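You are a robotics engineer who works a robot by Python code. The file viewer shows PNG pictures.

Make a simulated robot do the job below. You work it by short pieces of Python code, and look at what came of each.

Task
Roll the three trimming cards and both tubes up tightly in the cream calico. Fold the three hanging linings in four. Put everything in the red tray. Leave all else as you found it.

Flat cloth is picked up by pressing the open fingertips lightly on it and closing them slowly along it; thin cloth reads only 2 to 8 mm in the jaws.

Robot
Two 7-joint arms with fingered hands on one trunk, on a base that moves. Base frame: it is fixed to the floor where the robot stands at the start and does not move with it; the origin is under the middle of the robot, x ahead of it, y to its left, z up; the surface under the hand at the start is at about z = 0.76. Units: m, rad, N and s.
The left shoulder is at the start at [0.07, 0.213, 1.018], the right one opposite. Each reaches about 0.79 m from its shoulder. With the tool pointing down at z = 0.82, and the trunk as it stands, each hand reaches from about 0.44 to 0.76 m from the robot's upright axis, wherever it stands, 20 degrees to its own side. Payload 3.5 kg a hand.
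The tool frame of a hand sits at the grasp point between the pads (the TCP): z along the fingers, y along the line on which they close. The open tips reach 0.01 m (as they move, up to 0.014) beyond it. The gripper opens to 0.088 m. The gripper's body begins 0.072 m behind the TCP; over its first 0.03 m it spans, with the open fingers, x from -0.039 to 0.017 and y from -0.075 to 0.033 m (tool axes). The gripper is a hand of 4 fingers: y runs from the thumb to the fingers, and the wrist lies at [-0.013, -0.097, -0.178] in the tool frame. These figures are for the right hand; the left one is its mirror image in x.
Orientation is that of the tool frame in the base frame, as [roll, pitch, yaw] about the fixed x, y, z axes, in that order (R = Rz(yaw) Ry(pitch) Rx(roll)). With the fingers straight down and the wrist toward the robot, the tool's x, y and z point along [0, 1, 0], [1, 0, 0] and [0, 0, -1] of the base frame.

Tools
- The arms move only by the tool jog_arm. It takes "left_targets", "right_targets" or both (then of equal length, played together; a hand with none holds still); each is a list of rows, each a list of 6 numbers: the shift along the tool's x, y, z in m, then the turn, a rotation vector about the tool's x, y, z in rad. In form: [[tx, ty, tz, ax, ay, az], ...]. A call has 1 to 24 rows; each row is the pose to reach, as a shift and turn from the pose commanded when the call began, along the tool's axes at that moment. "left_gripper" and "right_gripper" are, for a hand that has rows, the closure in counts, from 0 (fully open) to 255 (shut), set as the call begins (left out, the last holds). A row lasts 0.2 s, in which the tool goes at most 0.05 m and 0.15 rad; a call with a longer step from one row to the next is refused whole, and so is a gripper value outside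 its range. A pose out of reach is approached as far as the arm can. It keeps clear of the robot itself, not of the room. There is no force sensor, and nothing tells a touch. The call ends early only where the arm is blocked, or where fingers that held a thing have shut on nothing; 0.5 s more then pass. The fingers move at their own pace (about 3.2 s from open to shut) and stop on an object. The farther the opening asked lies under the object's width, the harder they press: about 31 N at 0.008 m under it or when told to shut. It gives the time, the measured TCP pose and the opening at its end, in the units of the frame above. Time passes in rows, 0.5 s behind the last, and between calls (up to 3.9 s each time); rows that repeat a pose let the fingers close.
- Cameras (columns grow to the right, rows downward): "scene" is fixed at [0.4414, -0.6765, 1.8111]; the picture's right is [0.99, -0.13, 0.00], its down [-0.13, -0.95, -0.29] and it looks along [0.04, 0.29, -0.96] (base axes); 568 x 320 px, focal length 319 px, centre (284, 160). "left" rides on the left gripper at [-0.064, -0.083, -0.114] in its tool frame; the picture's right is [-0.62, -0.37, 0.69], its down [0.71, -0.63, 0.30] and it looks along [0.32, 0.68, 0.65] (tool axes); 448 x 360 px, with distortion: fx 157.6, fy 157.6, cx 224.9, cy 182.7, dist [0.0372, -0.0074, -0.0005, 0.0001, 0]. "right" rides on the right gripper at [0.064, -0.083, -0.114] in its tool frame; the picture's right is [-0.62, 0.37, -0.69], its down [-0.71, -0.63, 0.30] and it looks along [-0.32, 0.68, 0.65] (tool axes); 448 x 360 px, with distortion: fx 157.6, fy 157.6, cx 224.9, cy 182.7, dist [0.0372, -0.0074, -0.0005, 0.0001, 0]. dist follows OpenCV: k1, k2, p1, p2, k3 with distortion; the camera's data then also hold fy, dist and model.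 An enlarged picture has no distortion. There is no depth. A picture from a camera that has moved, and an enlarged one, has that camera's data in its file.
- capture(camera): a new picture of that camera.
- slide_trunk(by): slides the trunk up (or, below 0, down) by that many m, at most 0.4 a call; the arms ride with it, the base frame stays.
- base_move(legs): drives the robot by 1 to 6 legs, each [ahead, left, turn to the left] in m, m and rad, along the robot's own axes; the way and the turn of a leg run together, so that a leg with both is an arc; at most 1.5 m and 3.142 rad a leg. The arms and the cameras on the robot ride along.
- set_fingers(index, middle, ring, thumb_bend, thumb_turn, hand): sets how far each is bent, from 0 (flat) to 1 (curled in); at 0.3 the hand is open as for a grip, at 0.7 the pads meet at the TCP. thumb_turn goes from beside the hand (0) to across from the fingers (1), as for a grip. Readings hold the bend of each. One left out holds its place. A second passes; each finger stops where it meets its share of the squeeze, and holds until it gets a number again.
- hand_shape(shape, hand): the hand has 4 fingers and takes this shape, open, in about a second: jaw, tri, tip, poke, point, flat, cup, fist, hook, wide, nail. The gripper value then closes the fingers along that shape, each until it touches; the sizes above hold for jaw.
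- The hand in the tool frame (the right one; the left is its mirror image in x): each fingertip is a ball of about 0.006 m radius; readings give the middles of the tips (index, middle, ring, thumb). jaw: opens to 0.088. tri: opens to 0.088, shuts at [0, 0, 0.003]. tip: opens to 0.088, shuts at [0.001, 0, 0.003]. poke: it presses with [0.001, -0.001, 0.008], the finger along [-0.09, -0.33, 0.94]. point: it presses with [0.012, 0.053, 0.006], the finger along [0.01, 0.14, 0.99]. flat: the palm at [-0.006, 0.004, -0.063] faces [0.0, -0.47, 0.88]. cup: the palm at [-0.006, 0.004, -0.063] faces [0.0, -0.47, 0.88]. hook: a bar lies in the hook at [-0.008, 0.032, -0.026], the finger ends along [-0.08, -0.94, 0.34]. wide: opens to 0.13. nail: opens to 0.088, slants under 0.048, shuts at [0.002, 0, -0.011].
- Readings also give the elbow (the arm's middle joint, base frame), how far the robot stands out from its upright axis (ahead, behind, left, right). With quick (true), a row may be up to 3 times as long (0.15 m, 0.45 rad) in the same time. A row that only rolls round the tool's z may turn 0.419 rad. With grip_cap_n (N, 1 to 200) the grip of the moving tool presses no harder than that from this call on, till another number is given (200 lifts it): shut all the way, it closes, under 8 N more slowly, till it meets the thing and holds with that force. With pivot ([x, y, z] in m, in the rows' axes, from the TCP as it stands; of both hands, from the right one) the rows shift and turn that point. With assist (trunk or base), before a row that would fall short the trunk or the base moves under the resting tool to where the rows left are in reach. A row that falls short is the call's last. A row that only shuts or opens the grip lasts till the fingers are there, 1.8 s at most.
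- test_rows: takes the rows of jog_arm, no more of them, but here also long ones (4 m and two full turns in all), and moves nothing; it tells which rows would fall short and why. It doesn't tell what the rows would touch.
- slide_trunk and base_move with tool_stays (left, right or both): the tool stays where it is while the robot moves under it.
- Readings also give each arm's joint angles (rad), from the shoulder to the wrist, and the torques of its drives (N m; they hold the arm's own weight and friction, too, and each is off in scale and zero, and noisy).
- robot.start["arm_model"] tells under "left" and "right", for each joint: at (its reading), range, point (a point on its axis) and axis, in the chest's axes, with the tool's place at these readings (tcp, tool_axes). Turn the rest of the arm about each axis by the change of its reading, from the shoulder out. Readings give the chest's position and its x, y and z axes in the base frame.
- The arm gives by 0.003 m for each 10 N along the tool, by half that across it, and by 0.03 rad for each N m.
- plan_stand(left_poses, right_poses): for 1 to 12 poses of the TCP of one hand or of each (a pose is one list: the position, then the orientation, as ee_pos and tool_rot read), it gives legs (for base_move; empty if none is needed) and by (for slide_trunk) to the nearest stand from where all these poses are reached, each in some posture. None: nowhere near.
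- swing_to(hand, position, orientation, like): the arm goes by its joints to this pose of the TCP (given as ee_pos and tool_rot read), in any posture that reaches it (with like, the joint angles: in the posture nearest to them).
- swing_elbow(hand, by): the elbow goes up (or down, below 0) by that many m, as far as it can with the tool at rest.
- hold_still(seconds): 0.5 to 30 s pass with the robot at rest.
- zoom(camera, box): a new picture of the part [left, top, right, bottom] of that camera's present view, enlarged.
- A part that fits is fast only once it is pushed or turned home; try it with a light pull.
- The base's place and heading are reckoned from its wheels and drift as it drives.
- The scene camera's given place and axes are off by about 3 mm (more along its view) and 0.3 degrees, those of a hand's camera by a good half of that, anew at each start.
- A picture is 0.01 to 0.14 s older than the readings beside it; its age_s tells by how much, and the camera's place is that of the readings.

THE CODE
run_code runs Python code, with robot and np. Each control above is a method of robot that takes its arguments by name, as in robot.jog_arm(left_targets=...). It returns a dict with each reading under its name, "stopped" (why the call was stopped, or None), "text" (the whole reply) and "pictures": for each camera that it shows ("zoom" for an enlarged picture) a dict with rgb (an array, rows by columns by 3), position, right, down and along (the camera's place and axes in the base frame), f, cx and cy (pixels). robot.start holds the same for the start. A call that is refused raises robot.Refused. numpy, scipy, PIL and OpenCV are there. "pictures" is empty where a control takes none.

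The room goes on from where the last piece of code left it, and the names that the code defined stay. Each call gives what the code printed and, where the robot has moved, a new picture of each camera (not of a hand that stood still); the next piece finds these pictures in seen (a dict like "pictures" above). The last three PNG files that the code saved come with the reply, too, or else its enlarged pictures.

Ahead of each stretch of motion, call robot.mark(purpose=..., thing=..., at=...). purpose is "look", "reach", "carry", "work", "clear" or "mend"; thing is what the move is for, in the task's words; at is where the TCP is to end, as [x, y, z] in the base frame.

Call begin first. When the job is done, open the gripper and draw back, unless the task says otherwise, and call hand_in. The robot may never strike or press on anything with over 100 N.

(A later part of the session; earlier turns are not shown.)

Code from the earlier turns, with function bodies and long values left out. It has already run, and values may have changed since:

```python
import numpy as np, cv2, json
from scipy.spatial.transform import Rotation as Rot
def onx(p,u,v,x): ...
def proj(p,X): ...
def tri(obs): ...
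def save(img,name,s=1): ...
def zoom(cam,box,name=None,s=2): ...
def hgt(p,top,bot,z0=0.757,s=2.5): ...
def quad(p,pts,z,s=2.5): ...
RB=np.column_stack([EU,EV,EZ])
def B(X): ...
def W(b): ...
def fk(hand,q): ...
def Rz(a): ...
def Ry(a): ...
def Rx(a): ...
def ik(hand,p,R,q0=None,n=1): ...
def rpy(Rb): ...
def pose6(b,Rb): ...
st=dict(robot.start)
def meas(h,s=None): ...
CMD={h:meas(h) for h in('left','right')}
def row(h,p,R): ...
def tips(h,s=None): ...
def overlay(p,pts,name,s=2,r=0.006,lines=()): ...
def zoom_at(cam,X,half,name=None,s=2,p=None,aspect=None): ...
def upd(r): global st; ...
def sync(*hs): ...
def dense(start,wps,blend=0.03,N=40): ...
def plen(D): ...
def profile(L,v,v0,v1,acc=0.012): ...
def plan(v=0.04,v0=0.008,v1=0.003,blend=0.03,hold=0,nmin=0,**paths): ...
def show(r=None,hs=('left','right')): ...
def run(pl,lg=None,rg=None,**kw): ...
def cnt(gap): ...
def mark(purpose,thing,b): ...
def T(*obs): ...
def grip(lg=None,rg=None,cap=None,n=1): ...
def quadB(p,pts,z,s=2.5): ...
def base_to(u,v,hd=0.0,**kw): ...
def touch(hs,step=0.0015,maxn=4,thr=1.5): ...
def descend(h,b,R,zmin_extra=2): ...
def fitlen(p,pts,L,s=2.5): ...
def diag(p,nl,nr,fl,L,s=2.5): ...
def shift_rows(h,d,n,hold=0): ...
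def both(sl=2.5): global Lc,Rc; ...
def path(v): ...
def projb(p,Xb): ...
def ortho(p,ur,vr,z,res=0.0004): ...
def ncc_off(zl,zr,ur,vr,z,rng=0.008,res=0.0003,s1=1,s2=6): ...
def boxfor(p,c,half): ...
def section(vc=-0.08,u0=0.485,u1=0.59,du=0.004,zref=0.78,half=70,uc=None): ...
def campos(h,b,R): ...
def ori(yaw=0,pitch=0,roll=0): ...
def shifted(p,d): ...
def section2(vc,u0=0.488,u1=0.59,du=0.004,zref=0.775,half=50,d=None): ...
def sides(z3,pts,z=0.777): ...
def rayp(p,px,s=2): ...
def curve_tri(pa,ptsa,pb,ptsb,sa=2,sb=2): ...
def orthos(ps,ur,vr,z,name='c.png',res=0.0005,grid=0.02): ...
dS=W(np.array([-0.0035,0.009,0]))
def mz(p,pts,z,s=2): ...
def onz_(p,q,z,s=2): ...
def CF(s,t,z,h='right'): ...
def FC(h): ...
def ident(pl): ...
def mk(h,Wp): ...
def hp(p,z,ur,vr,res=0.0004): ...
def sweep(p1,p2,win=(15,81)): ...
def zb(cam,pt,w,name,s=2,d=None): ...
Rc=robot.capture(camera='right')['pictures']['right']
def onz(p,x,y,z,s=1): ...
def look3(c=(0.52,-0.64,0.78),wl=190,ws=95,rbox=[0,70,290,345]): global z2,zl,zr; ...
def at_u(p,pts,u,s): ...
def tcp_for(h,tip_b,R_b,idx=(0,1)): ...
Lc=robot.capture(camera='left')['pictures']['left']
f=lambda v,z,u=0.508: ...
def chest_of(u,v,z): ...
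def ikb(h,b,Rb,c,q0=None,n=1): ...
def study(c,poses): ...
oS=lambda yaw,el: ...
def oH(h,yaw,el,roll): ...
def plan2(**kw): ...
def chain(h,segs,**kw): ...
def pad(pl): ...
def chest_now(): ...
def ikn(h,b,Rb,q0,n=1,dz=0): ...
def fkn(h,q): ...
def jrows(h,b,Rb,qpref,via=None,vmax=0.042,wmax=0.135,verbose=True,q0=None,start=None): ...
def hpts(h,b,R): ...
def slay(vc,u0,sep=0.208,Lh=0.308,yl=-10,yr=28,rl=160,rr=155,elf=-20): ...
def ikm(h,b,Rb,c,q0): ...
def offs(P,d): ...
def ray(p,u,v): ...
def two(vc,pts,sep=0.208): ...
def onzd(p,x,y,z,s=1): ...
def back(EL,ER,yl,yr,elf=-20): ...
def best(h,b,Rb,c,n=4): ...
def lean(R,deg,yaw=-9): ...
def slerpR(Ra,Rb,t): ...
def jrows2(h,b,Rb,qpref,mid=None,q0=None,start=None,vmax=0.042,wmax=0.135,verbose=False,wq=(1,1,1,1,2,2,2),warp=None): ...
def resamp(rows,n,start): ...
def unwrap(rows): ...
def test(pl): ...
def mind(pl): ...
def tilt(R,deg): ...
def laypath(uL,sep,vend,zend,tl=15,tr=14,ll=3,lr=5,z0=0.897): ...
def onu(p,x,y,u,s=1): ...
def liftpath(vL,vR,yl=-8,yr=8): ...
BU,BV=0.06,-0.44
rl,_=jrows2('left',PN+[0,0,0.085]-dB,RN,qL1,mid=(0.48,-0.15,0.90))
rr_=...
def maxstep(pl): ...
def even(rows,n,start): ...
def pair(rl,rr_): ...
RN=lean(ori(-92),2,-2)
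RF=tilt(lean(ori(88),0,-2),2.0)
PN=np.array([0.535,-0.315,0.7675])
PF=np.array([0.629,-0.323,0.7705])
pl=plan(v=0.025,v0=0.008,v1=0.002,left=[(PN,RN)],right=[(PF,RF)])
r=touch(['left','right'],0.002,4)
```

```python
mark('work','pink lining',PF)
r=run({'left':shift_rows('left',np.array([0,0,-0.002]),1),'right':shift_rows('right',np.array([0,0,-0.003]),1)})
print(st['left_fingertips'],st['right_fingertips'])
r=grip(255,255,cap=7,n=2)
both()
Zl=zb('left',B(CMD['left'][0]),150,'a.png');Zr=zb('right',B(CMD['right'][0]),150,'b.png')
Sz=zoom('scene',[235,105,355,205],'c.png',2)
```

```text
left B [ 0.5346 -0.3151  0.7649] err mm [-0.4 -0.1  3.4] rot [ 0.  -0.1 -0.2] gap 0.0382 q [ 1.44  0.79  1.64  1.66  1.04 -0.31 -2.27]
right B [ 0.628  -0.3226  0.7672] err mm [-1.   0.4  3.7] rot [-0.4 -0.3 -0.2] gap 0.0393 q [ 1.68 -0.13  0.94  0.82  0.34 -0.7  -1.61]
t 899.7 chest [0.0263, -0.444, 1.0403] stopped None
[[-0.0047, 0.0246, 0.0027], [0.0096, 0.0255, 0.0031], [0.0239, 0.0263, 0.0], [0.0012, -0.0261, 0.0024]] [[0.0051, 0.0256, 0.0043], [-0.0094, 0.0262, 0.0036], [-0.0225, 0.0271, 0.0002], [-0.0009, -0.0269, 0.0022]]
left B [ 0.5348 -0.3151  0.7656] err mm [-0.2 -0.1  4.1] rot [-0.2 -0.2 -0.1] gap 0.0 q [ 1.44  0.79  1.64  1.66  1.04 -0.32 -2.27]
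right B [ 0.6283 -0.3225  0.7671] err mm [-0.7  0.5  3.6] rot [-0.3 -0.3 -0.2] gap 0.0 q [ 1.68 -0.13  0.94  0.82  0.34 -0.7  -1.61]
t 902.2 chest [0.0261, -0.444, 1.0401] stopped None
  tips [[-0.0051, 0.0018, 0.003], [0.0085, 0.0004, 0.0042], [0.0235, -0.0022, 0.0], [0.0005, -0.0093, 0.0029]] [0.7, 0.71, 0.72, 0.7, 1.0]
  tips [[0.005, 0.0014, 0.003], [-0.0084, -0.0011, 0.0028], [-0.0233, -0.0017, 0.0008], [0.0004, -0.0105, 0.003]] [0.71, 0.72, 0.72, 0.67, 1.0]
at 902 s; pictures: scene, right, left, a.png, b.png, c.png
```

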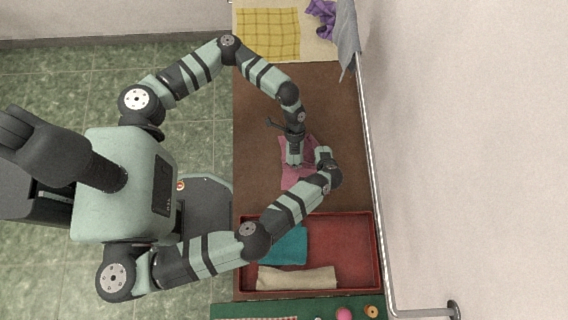

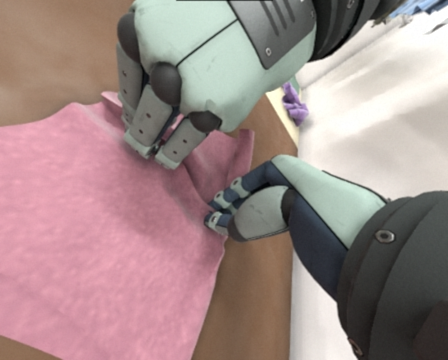

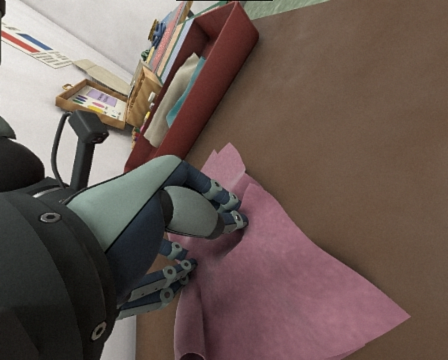

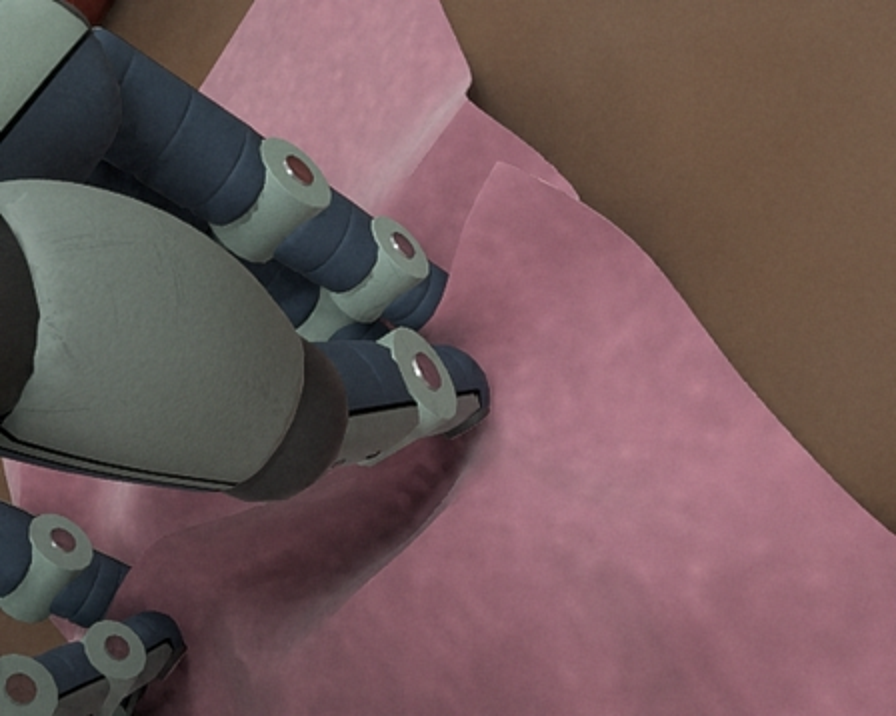

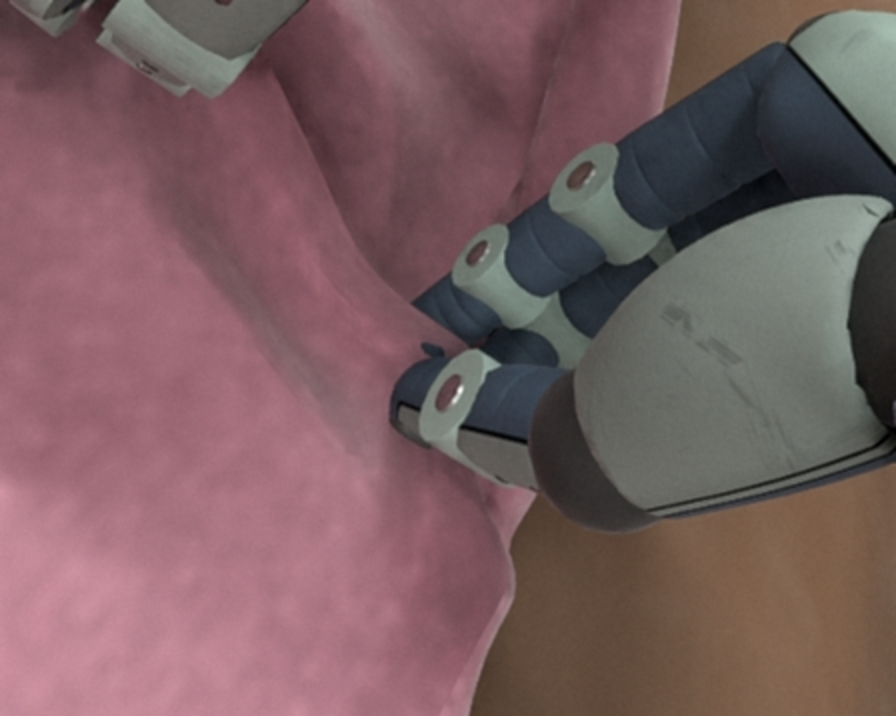

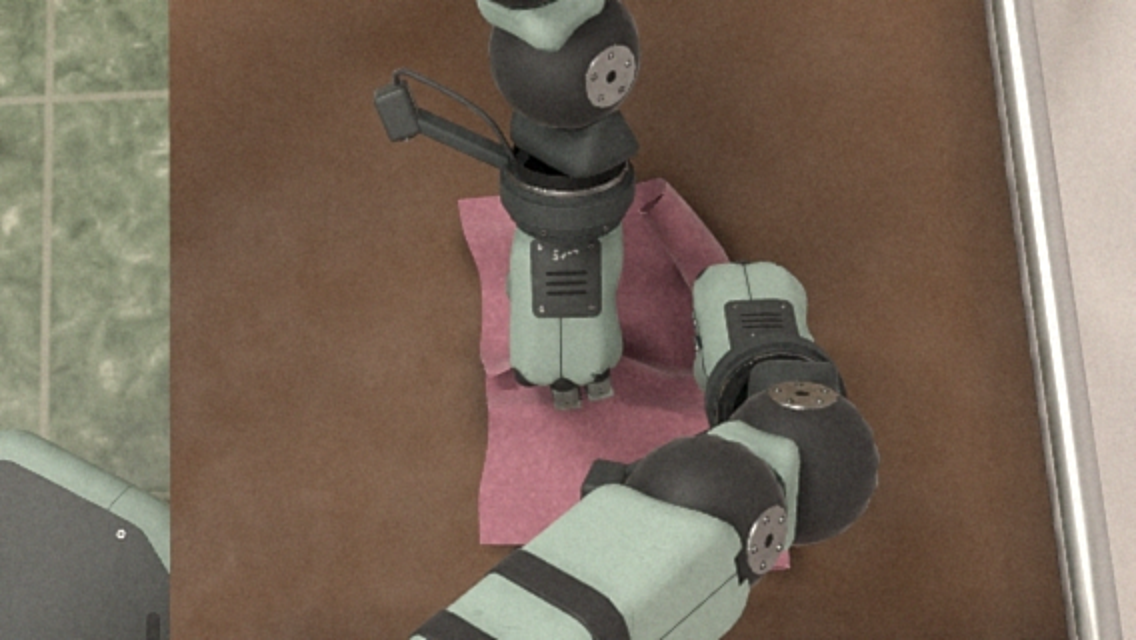

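```python
RN9=lean(ori(-90),4,0);RF9=lean(ori(90),4,0)
pl=plan(v=0.022,v0=0.005,v1=0.004,blend=0.03,left=[((0.535,-0.317,0.85),RN),((0.54,-0.35,0.915),RN9)],right=[((0.630,-0.323,0.85),RF),((0.636,-0.355,0.915),RF9)])
r=test(pl);assert 'every row' in r['text']
mark('work','pink lining',(0.636,-0.355,0.915))
r=run(pl)
print(st['left_fingertips'],st['right_fingertips'])
both()
Sz=zoom('scene',[235,105,355,205],'c.png',2)
```

```text
9 rows: every row is in reach
left B [ 0.5396 -0.3497  0.9158] err mm [-0.4  0.3  0.8] rot [-0.1  0.2 -0. ] gap 0.0 q [ 1.79  0.71  1.7   1.7   1.19 -0.46 -1.98]
right B [ 0.6341 -0.3545  0.9162] err mm [-1.9  0.5  1.2] rot [-0.1  0.1  0.2] gap 0.0 q [ 2.03 -0.02  0.96  0.99  0.41 -0.85 -1.55]
t 904.5 chest [0.0276, -0.4439, 1.0381] stopped None
[[-0.0051, 0.0018, 0.003], [0.0089, 0.0006, 0.0056], [0.0224, -0.0015, 0.0001], [0.0005, -0.0093, 0.0029]] [[0.005, 0.0014, 0.003], [-0.0084, -0.0011, 0.0028], [-0.0233, -0.0017, 0.0008], [0.0003, -0.0106, 0.0029]]
at 905 s; pictures: scene, right, left, a.png, b.png, c.png
```

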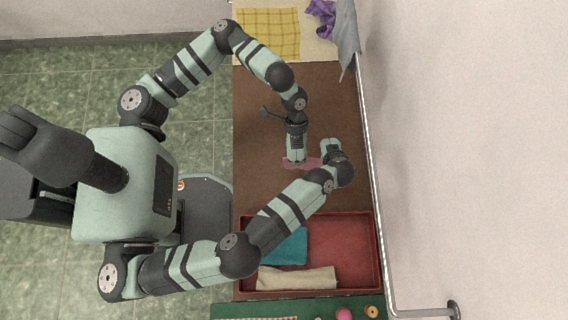

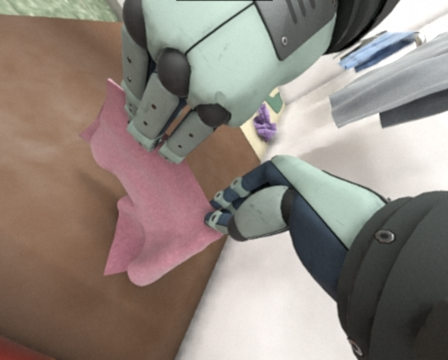

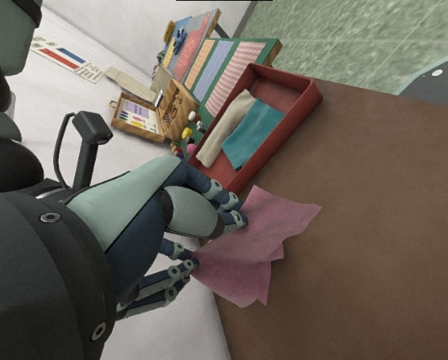

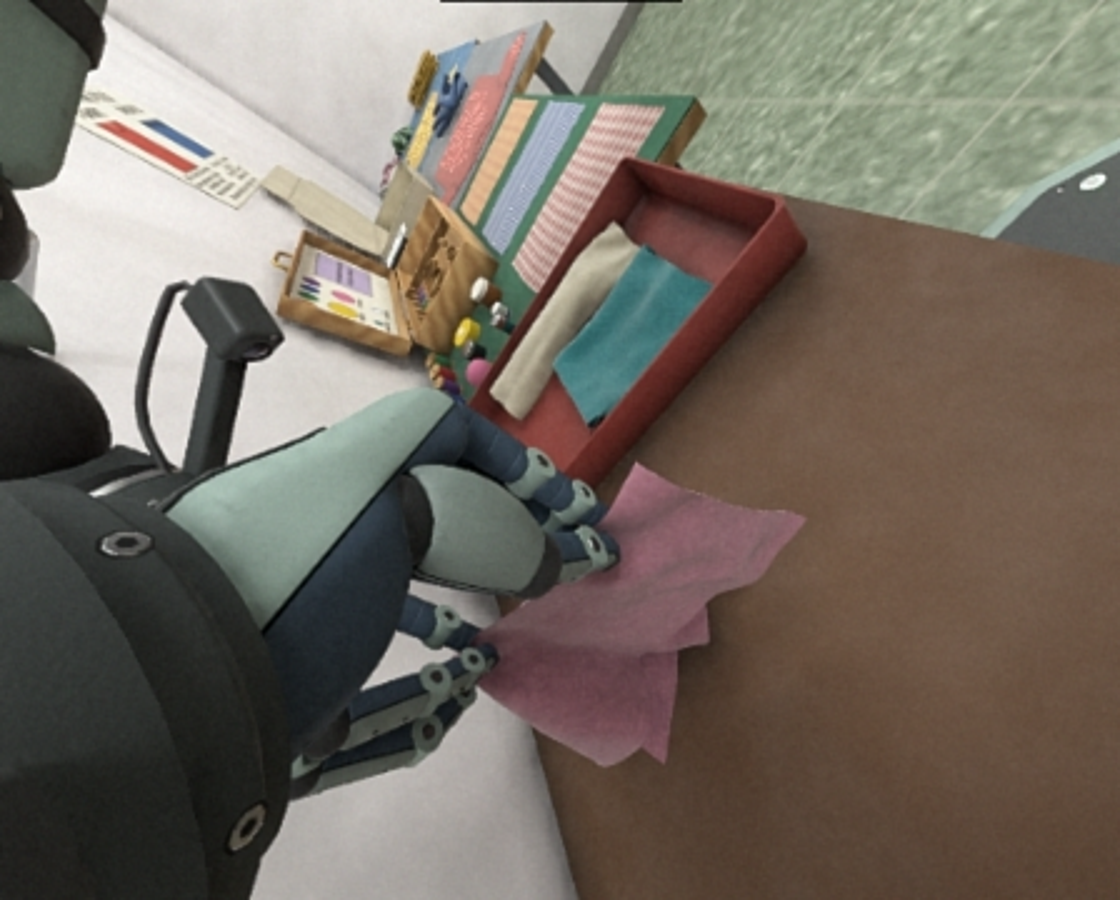

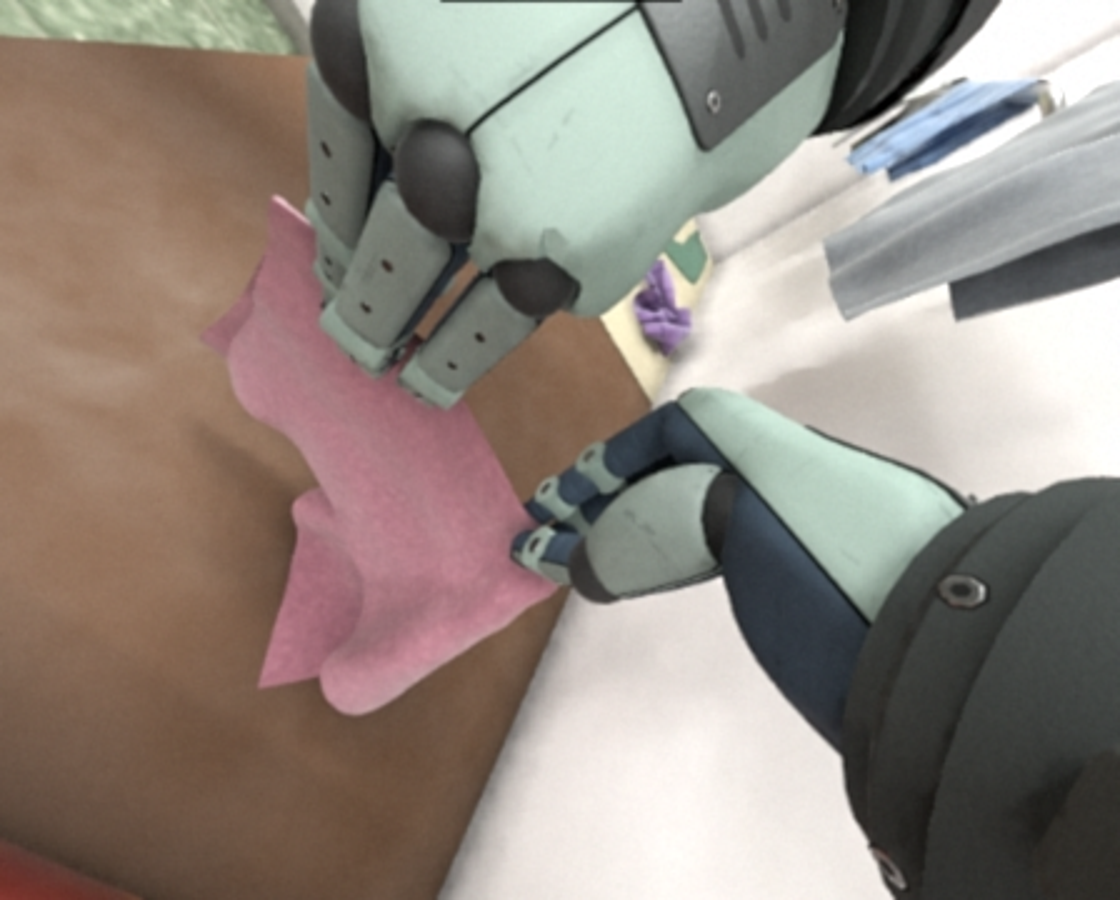

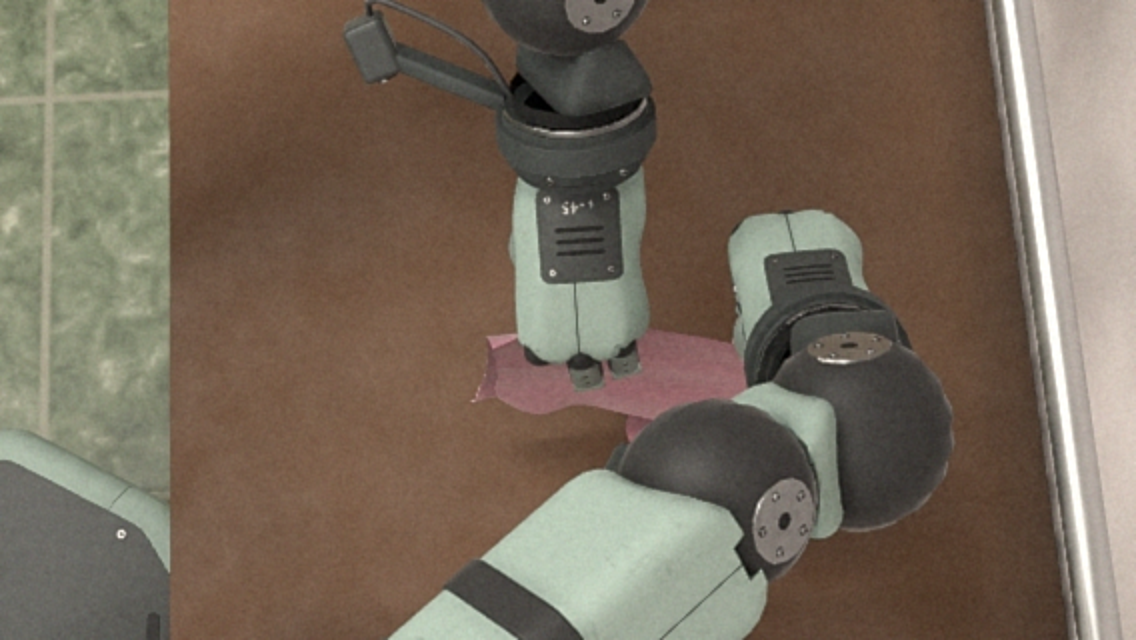

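```python
Zl=zoom('left',[170,170,350,320],'a.png',2.4)
Zr=zoom('right',[60,65,260,300],'b.png',2.4)
Sz=zoom('scene',[270,140,350,190],'c.png',2)
```

```text
at 905 s; pictures: a.png, b.png, c.png
```

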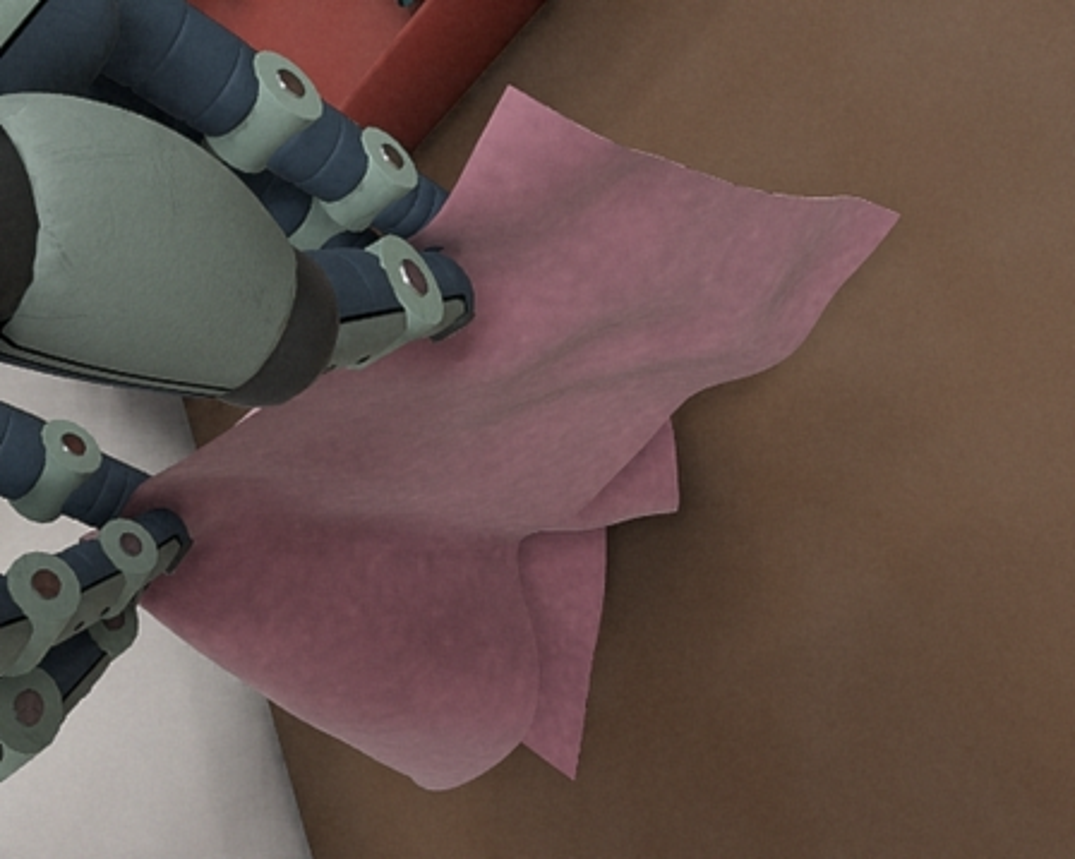

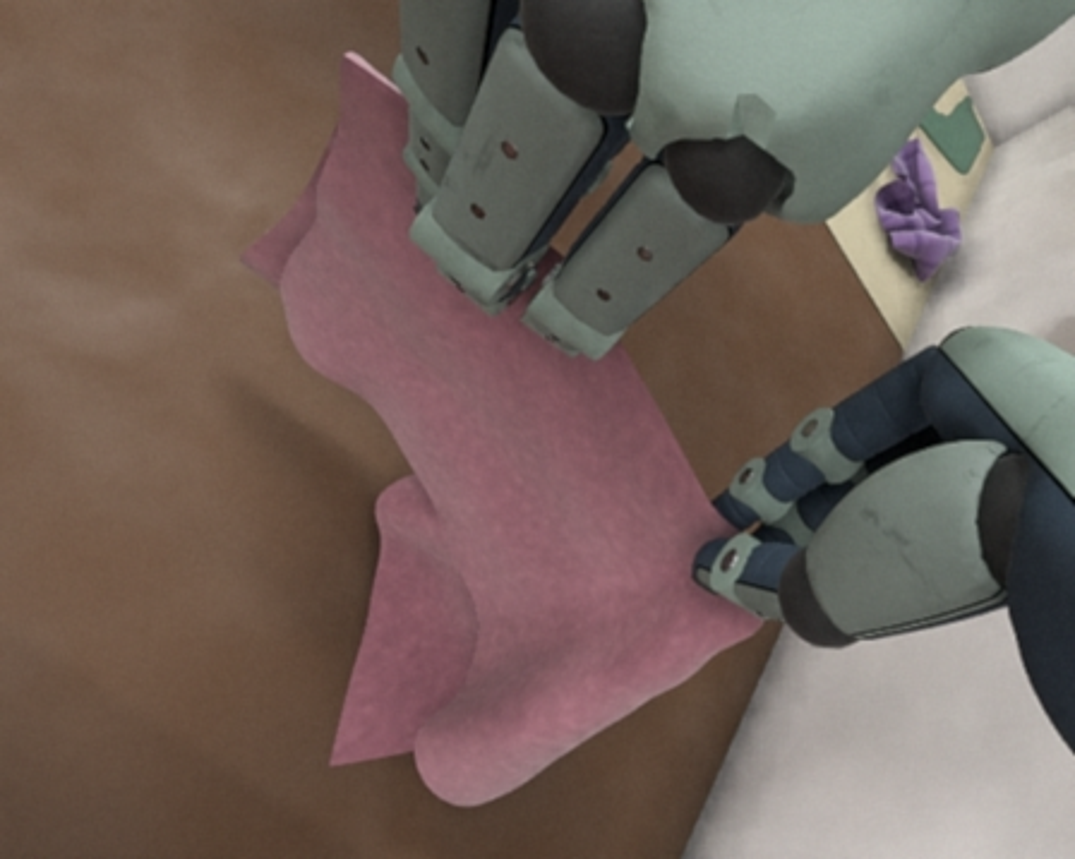

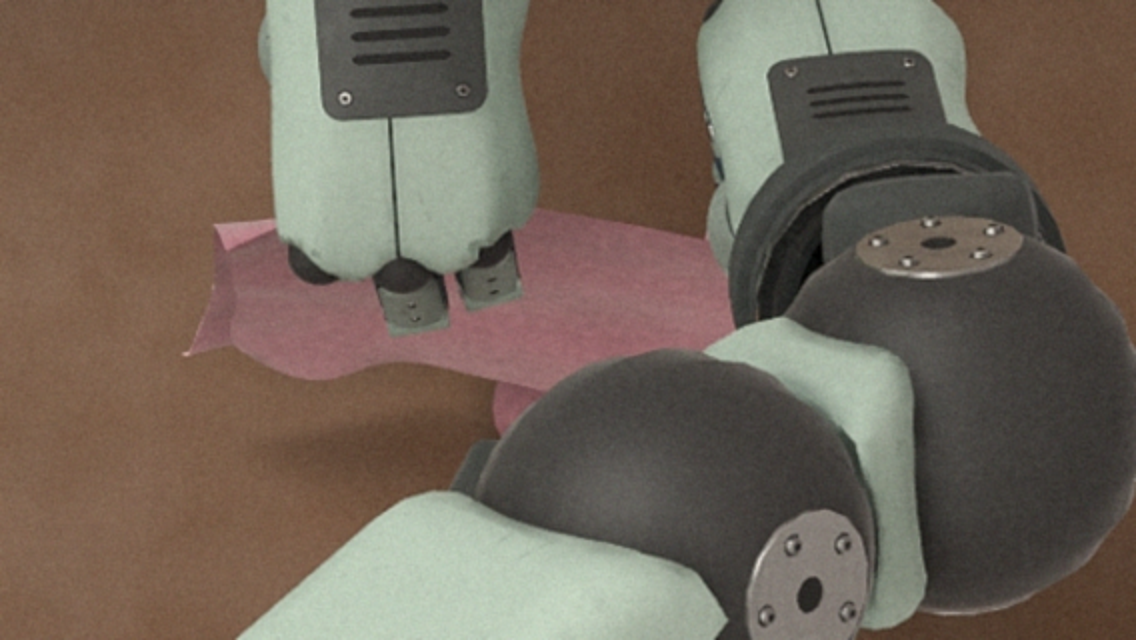

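```python
Szs=shifted(Sz,dS)
print('inner crease end',T((Zl,678,512,2.4),(Zr,377,512,2.4)))
print('  alt',T((Zl,575,778,2.4),(Zr,377,512,2.4)),T((Zl,575,778,2.4),(Zr,331,765,2.4)),T((Zl,678,512,2.4),(Zr,331,765,2.4)))
print('scene+R',T((Szs,494,405,2),(Zr,378,500,2.4)))
print('outer A left corner',T((Zl,899,214,2.4),(Zr,242,258,2.4),(Szs,183,355,2)),'crease end A',T((Zl,509,86,2.4),(Zr,348,52,2.4),(Szs,215,225,2)))
for z in (0.76,0.78,0.80): print(z,'Lcorner',onz(Zl,575,778,z,2.4),onz(Zl,678,512,z,2.4),'Rcorner',onz(Zr,331,765,z,2.4),onz(Zr,377,512,z,2.4))
c=chest_now()[0];qn=np.array(st['left_joint angles'])
for pt in (45,60,75,90):
    for b in ((0.60,-0.35,0.85),(0.64,-0.32,0.87),(0.60,-0.30,0.90)):
        e,q,m,j=ikm('left',b,lean(ori(-90),pt,0),c,qn);print(pt,b,round(e,4),q.round(2),round(m,2),j,(fk('left',q)[2][3]+c).round(2))
```

```text
inner crease end (array([ 0.5943, -0.3423,  0.7441]), array([0.0142, 0.0142]))
  alt (array([ 0.6027, -0.3271,  0.8066]), array([0.0477, 0.0477])) (array([ 0.6599, -0.3606,  0.7435]), array([0.0685, 0.0685])) (array([ 0.7215, -0.407 ,  0.4847]), array([0.0156, 0.0156]))
scene+R (array([ 0.584 , -0.3237,  0.6664]), array([0.0006, 0.0006]))
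outer A left corner (array([ 0.4944, -0.3399,  0.8005]), array([0.0004, 0.0023, 0.0025])) crease end A (array([ 0.5045, -0.3474,  0.9204]), array([0.0013, 0.0022, 0.0024]))
0.76 Lcorner [ 0.672 -0.294  0.76 ] [ 0.599 -0.331  0.76 ] Rcorner [ 0.634 -0.427  0.76 ] [ 0.582 -0.356  0.76 ]
0.78 Lcorner [ 0.657 -0.292  0.78 ] [ 0.589 -0.326  0.78 ] Rcorner [ 0.629 -0.428  0.78 ] [ 0.58  -0.363  0.78 ]
0.8 Lcorner [ 0.642 -0.29   0.8  ] [ 0.579 -0.321  0.8  ] Rcorner [ 0.623 -0.428  0.8  ] [ 0.579 -0.369  0.8  ]
45 (0.6, -0.35, 0.85) 0.0 [ 1.63  0.9   1.44  2.04  0.53  0.26 -2.42] 0.48 4 [ 0.34 -0.01  1.05]
45 (0.64, -0.32, 0.87) 0.0 [ 1.85  0.88  1.2   1.88  0.42  0.06 -2.41] 0.6 7 [ 0.34 -0.02  1.09]
45 (0.6, -0.3, 0.9) 0.0 [ 1.62  1.04  1.67  2.04  0.73  0.1  -2.43] 0.47 4 [0.31 0.01 1.05]
60 (0.6, -0.35, 0.85) 0.0001 [ 2.14  0.63  0.47  2.14 -0.35  0.48 -2.53] 0.37 4 [ 0.35 -0.06  1.15]
60 (0.64, -0.32, 0.87) 0.0 [ 2.24  0.57  0.33  2.   -0.42  0.32 -2.41] 0.52 4 [ 0.35 -0.08  1.17]
60 (0.6, -0.3, 0.9) 0.0001 [ 2.32  0.88  0.5   2.18 -0.13  0.29 -2.53] 0.33 4 [ 0.3  -0.01  1.15]
75 (0.6, -0.35, 0.85) 0.0002 [ 2.03  0.37  0.15  2.12 -1.09  0.67 -2.94] 0.06 7 [ 0.39 -0.12  1.14]
75 (0.64, -0.32, 0.87) 0.0001 [ 2.13  0.35  0.05  2.   -1.02  0.56 -2.71] 0.29 7 [ 0.38 -0.13  1.16]
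75 (0.6, -0.3, 0.9) 0.0002 [ 2.28  0.5   0.01  2.21 -0.99  0.5  -2.85] 0.15 7 [ 0.35 -0.08  1.19]
90 (0.6, -0.35, 0.85) 0.0344 [ 1.98  0.09 -0.08  2.01 -1.45  0.79 -2.98] 0.02 7 [ 0.41 -0.2   1.13]
90 (0.64, -0.32, 0.87) 0.0132 [ 1.96  0.21 -0.08  1.88 -1.45  0.68 -2.98] 0.02 5 [ 0.41 -0.16  1.12]
90 (0.6, -0.3, 0.9) 0.028 [ 2.15  0.26 -0.18  2.11 -1.45  0.58 -2.98] 0.02 7 [ 0.39 -0.15  1.17]
at 905 s; pictures: none, as the robot has not moved
```

```python
RL60=lean(ori(-90),60,0)
pR=np.array([0.640,-0.345,0.975]);pLt=pR+[-0.040,0.005,-0.084]
pl=plan(v=0.03,v0=0.008,v1=0.004,blend=0.05,left=[((0.558,-0.344,0.893),lean(ori(-90),32,0)),(pLt,RL60)],right=[(pR,RF9)])
print([round(float(np.linalg.norm(a[0]-b[0])),3) for a,b in zip(pl['left'],pl['right'])],maxstep(pl))
r=test(pl);assert 'every row' in r['text']
mark('mend','pink lining',pLt)
r=run(pl)
print(st['left_fingertips'],st['right_fingertips'])
both()
Sz=zoom('scene',[270,120,370,200],'c.png',2)
```

```text
[0.095, 0.093, 0.092, 0.092, 0.093, 0.093, 0.093, 0.091, 0.091, 0.091, 0.092, 0.093, 0.093] [[0.008 0.092]
 [0.006 0.   ]]
13 rows: every row is in reach
left B [ 0.5994 -0.3396  0.8919] err mm [-0.6  0.4  0.9] rot [ 0.2 -0.2  0. ] gap 0.0 q [ 1.45  1.02  1.65  2.19  0.44  0.44 -2.68]
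right B [ 0.6398 -0.3444  0.9753] err mm [-0.2  0.6  0.3] rot [-0.1 -0.   0.2] gap 0.0 q [ 2.09 -0.1   0.97  0.8   0.46 -1.02 -1.54]
t 908.0 chest [0.0276, -0.4434, 1.0382] stopped None
[[-0.0051, 0.0018, 0.003], [0.0091, -0.0001, 0.0039], [0.0224, -0.0015, 0.0001], [0.0005, -0.0093, 0.0029]] [[0.005, 0.0014, 0.003], [-0.0084, -0.0011, 0.0028], [-0.0233, -0.0017, 0.0008], [0.0001, -0.0106, 0.0038]]
at 909 s; pictures: scene, right, left, a.png, b.png, c.png
```

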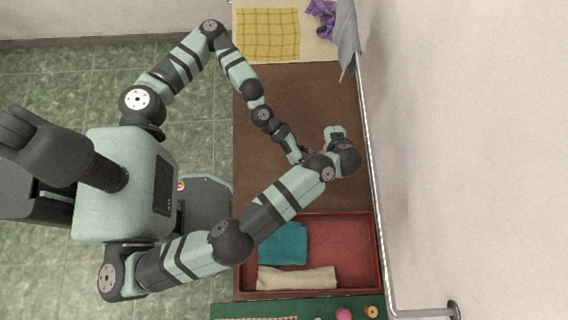

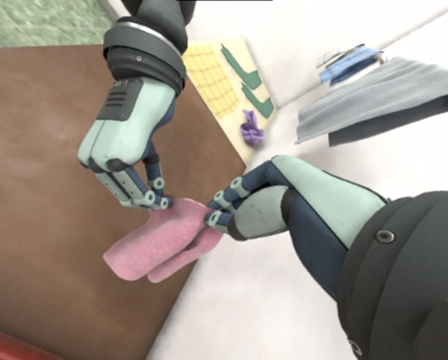

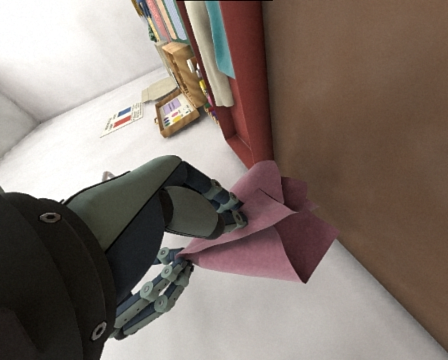

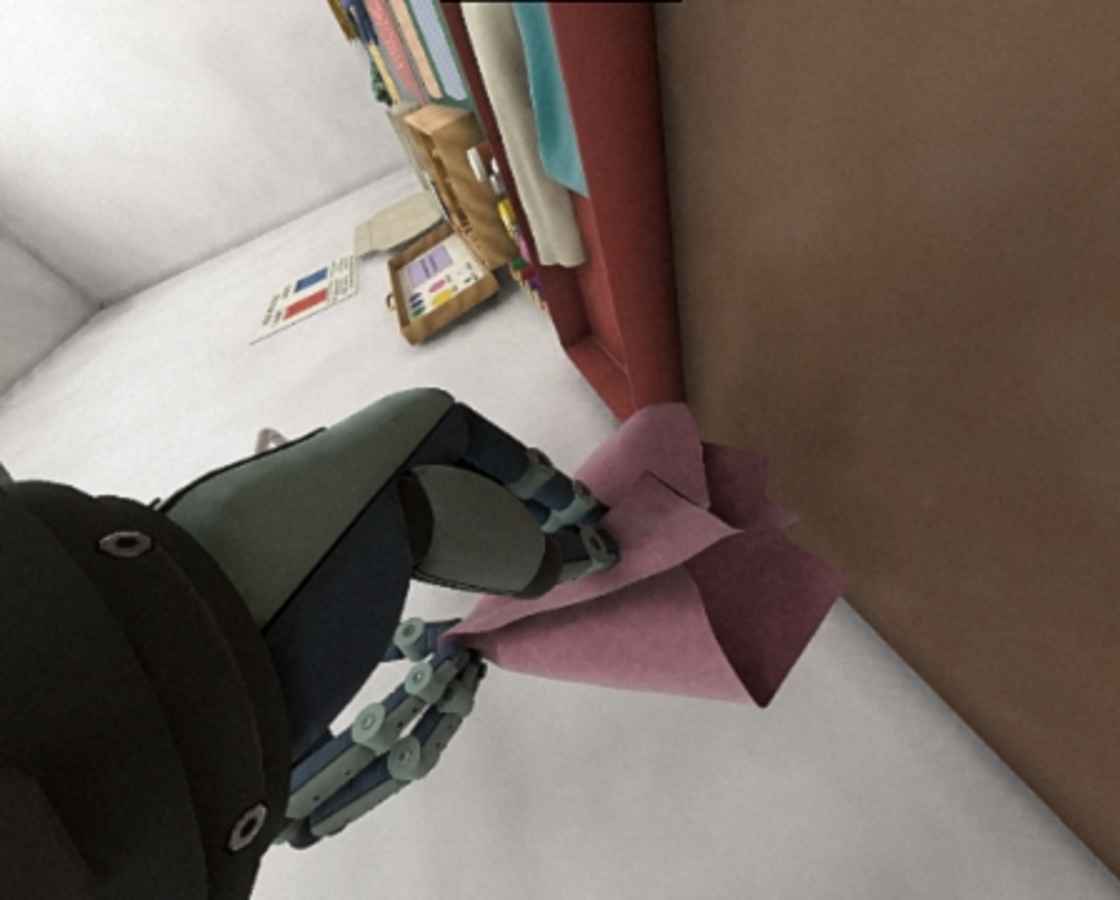

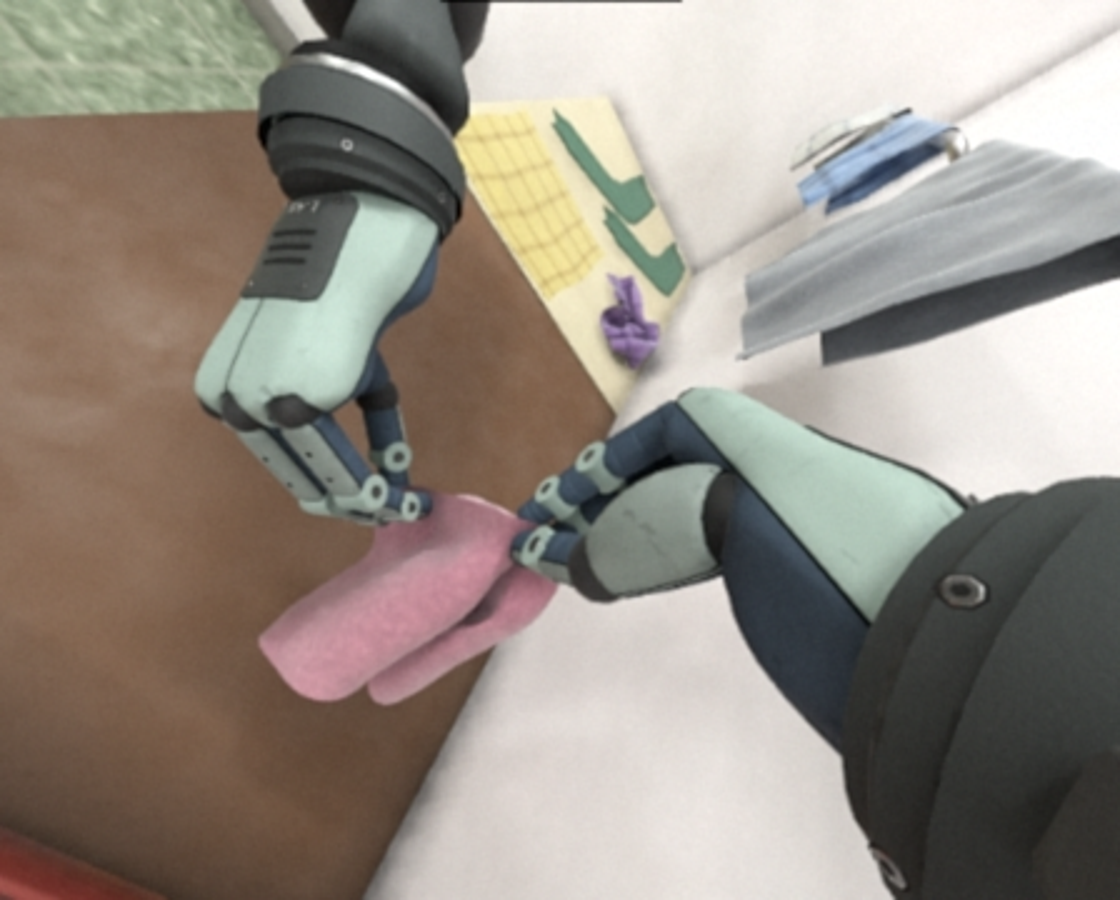

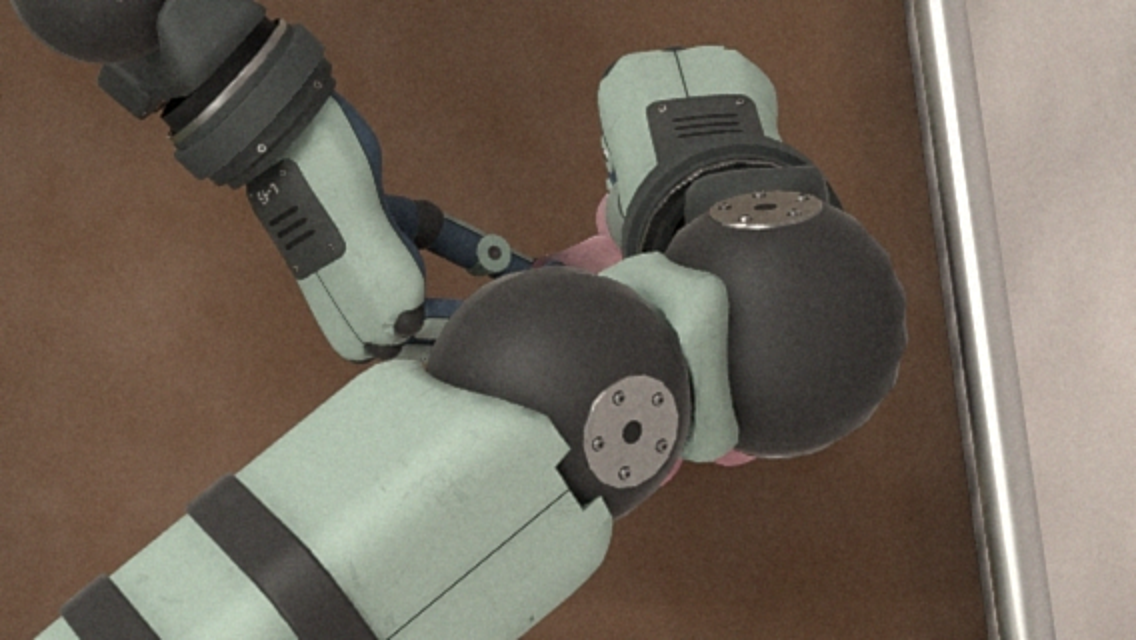

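```python
Zl=zoom('left',[165,145,355,300],'a.png',2.5)
Zr=zoom('right',[90,170,240,295],'b.png',2.5)
```

```text
at 909 s; pictures: a.png, b.png
```

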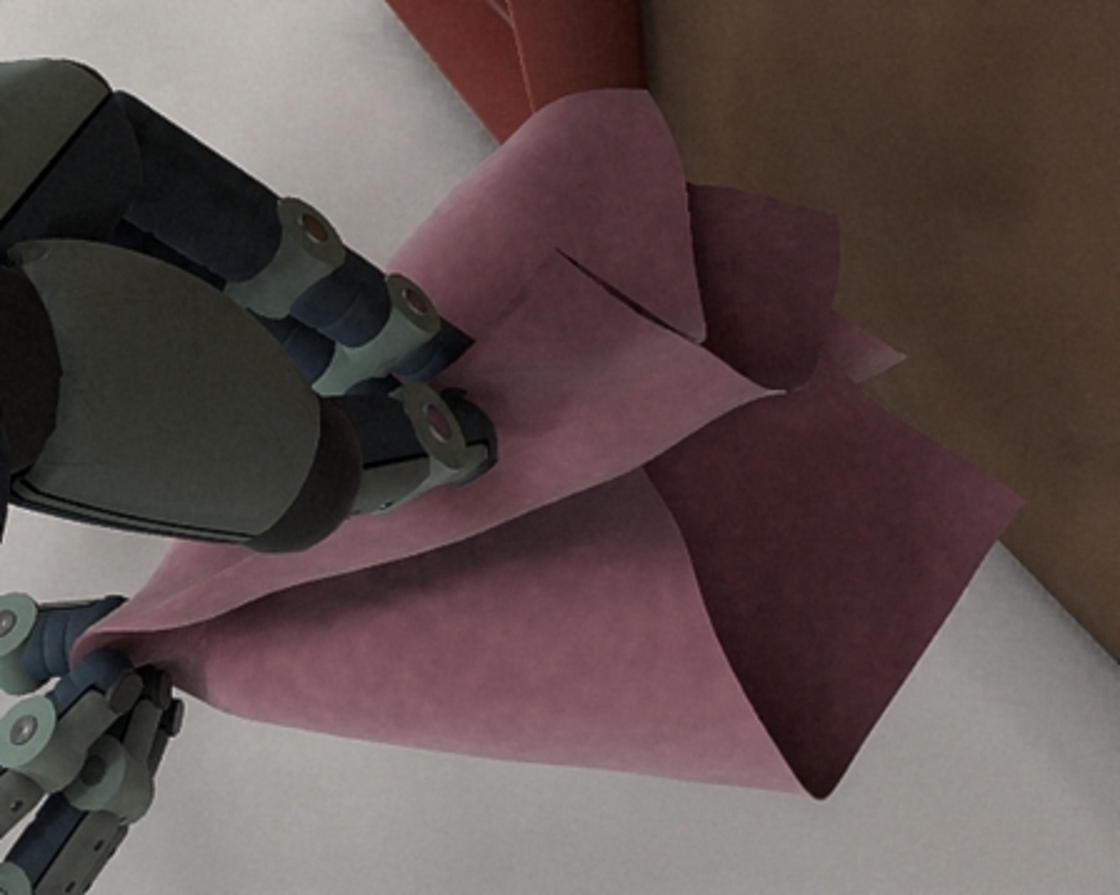

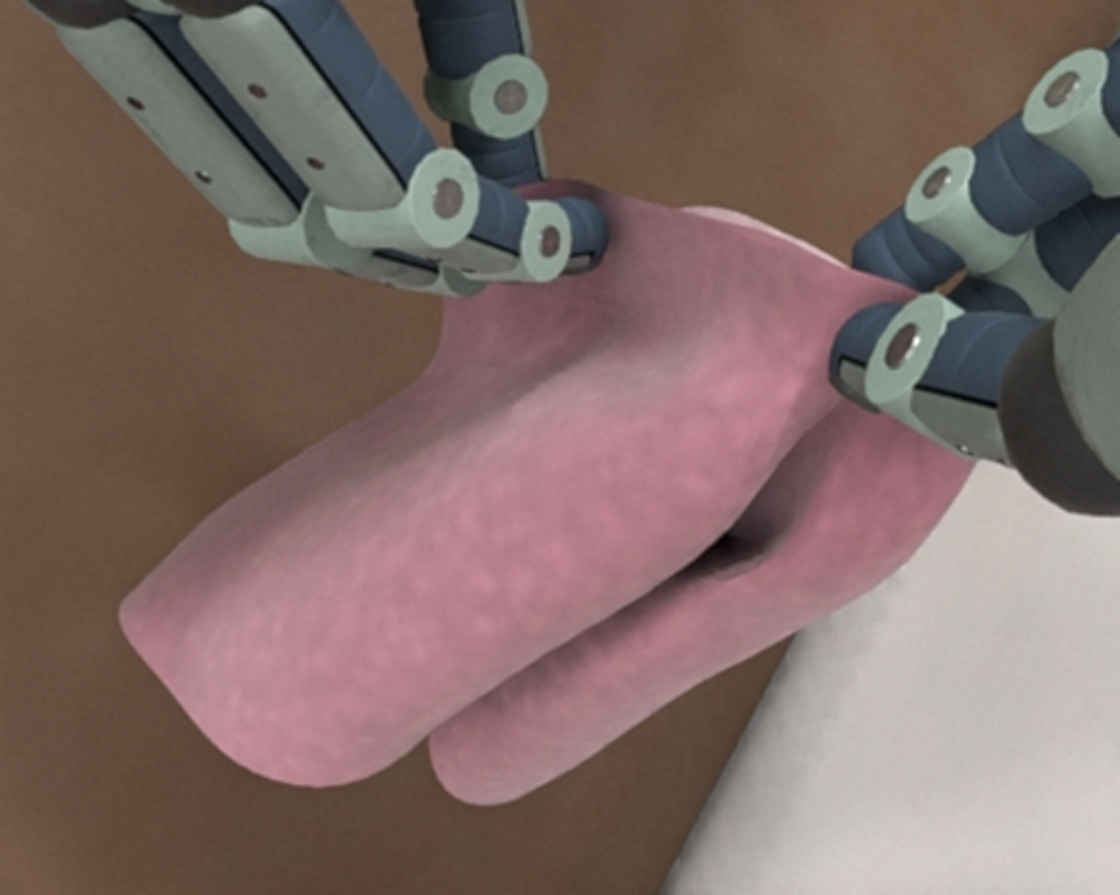

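```python
mark('mend','pink lining',(0.53,-0.31,0.90))
pL,RLc=B(CMD['left'][0]),RB.T@CMD['left'][1]
pl=plan(v=0.02,v0=0.005,v1=0.004,left=[(pL+[-0.075,0.02,0.015],RLc)])
pl={'left':[CMD['left']]*3+pl['left']}
r=test(pl);assert 'every row' in r['text']
r=run(pl,lg=cnt(0.04))
```

```text
9 rows: every row is in reach
left B [ 0.5245 -0.319   0.9053] err mm [-0.5  1.  -0.7] rot [-0.  -0.1  0.1] gap 0.0384 q [ 1.52  1.23  1.64  2.49  0.5   0.5  -2.57]
t 912.2 chest [0.0272, -0.4432, 1.0383] stopped None
at 912 s; pictures: scene, left
```

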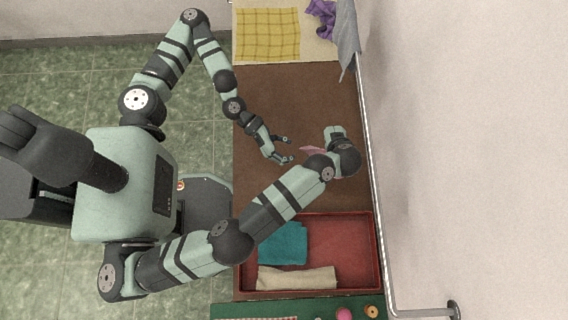

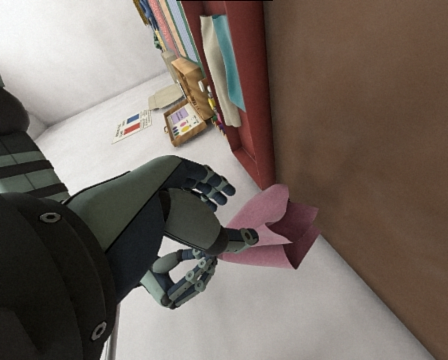

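```python
both()
Sz=zoom('scene',[290,130,380,200],'c.png',2)
print(st['right_fingertips'])
```

```text
[[0.005, 0.0014, 0.003], [-0.0084, -0.0011, 0.0028], [-0.0233, -0.0017, 0.0008], [0.0001, -0.0106, 0.0038]]
at 912 s; pictures: a.png, b.png, c.png
```

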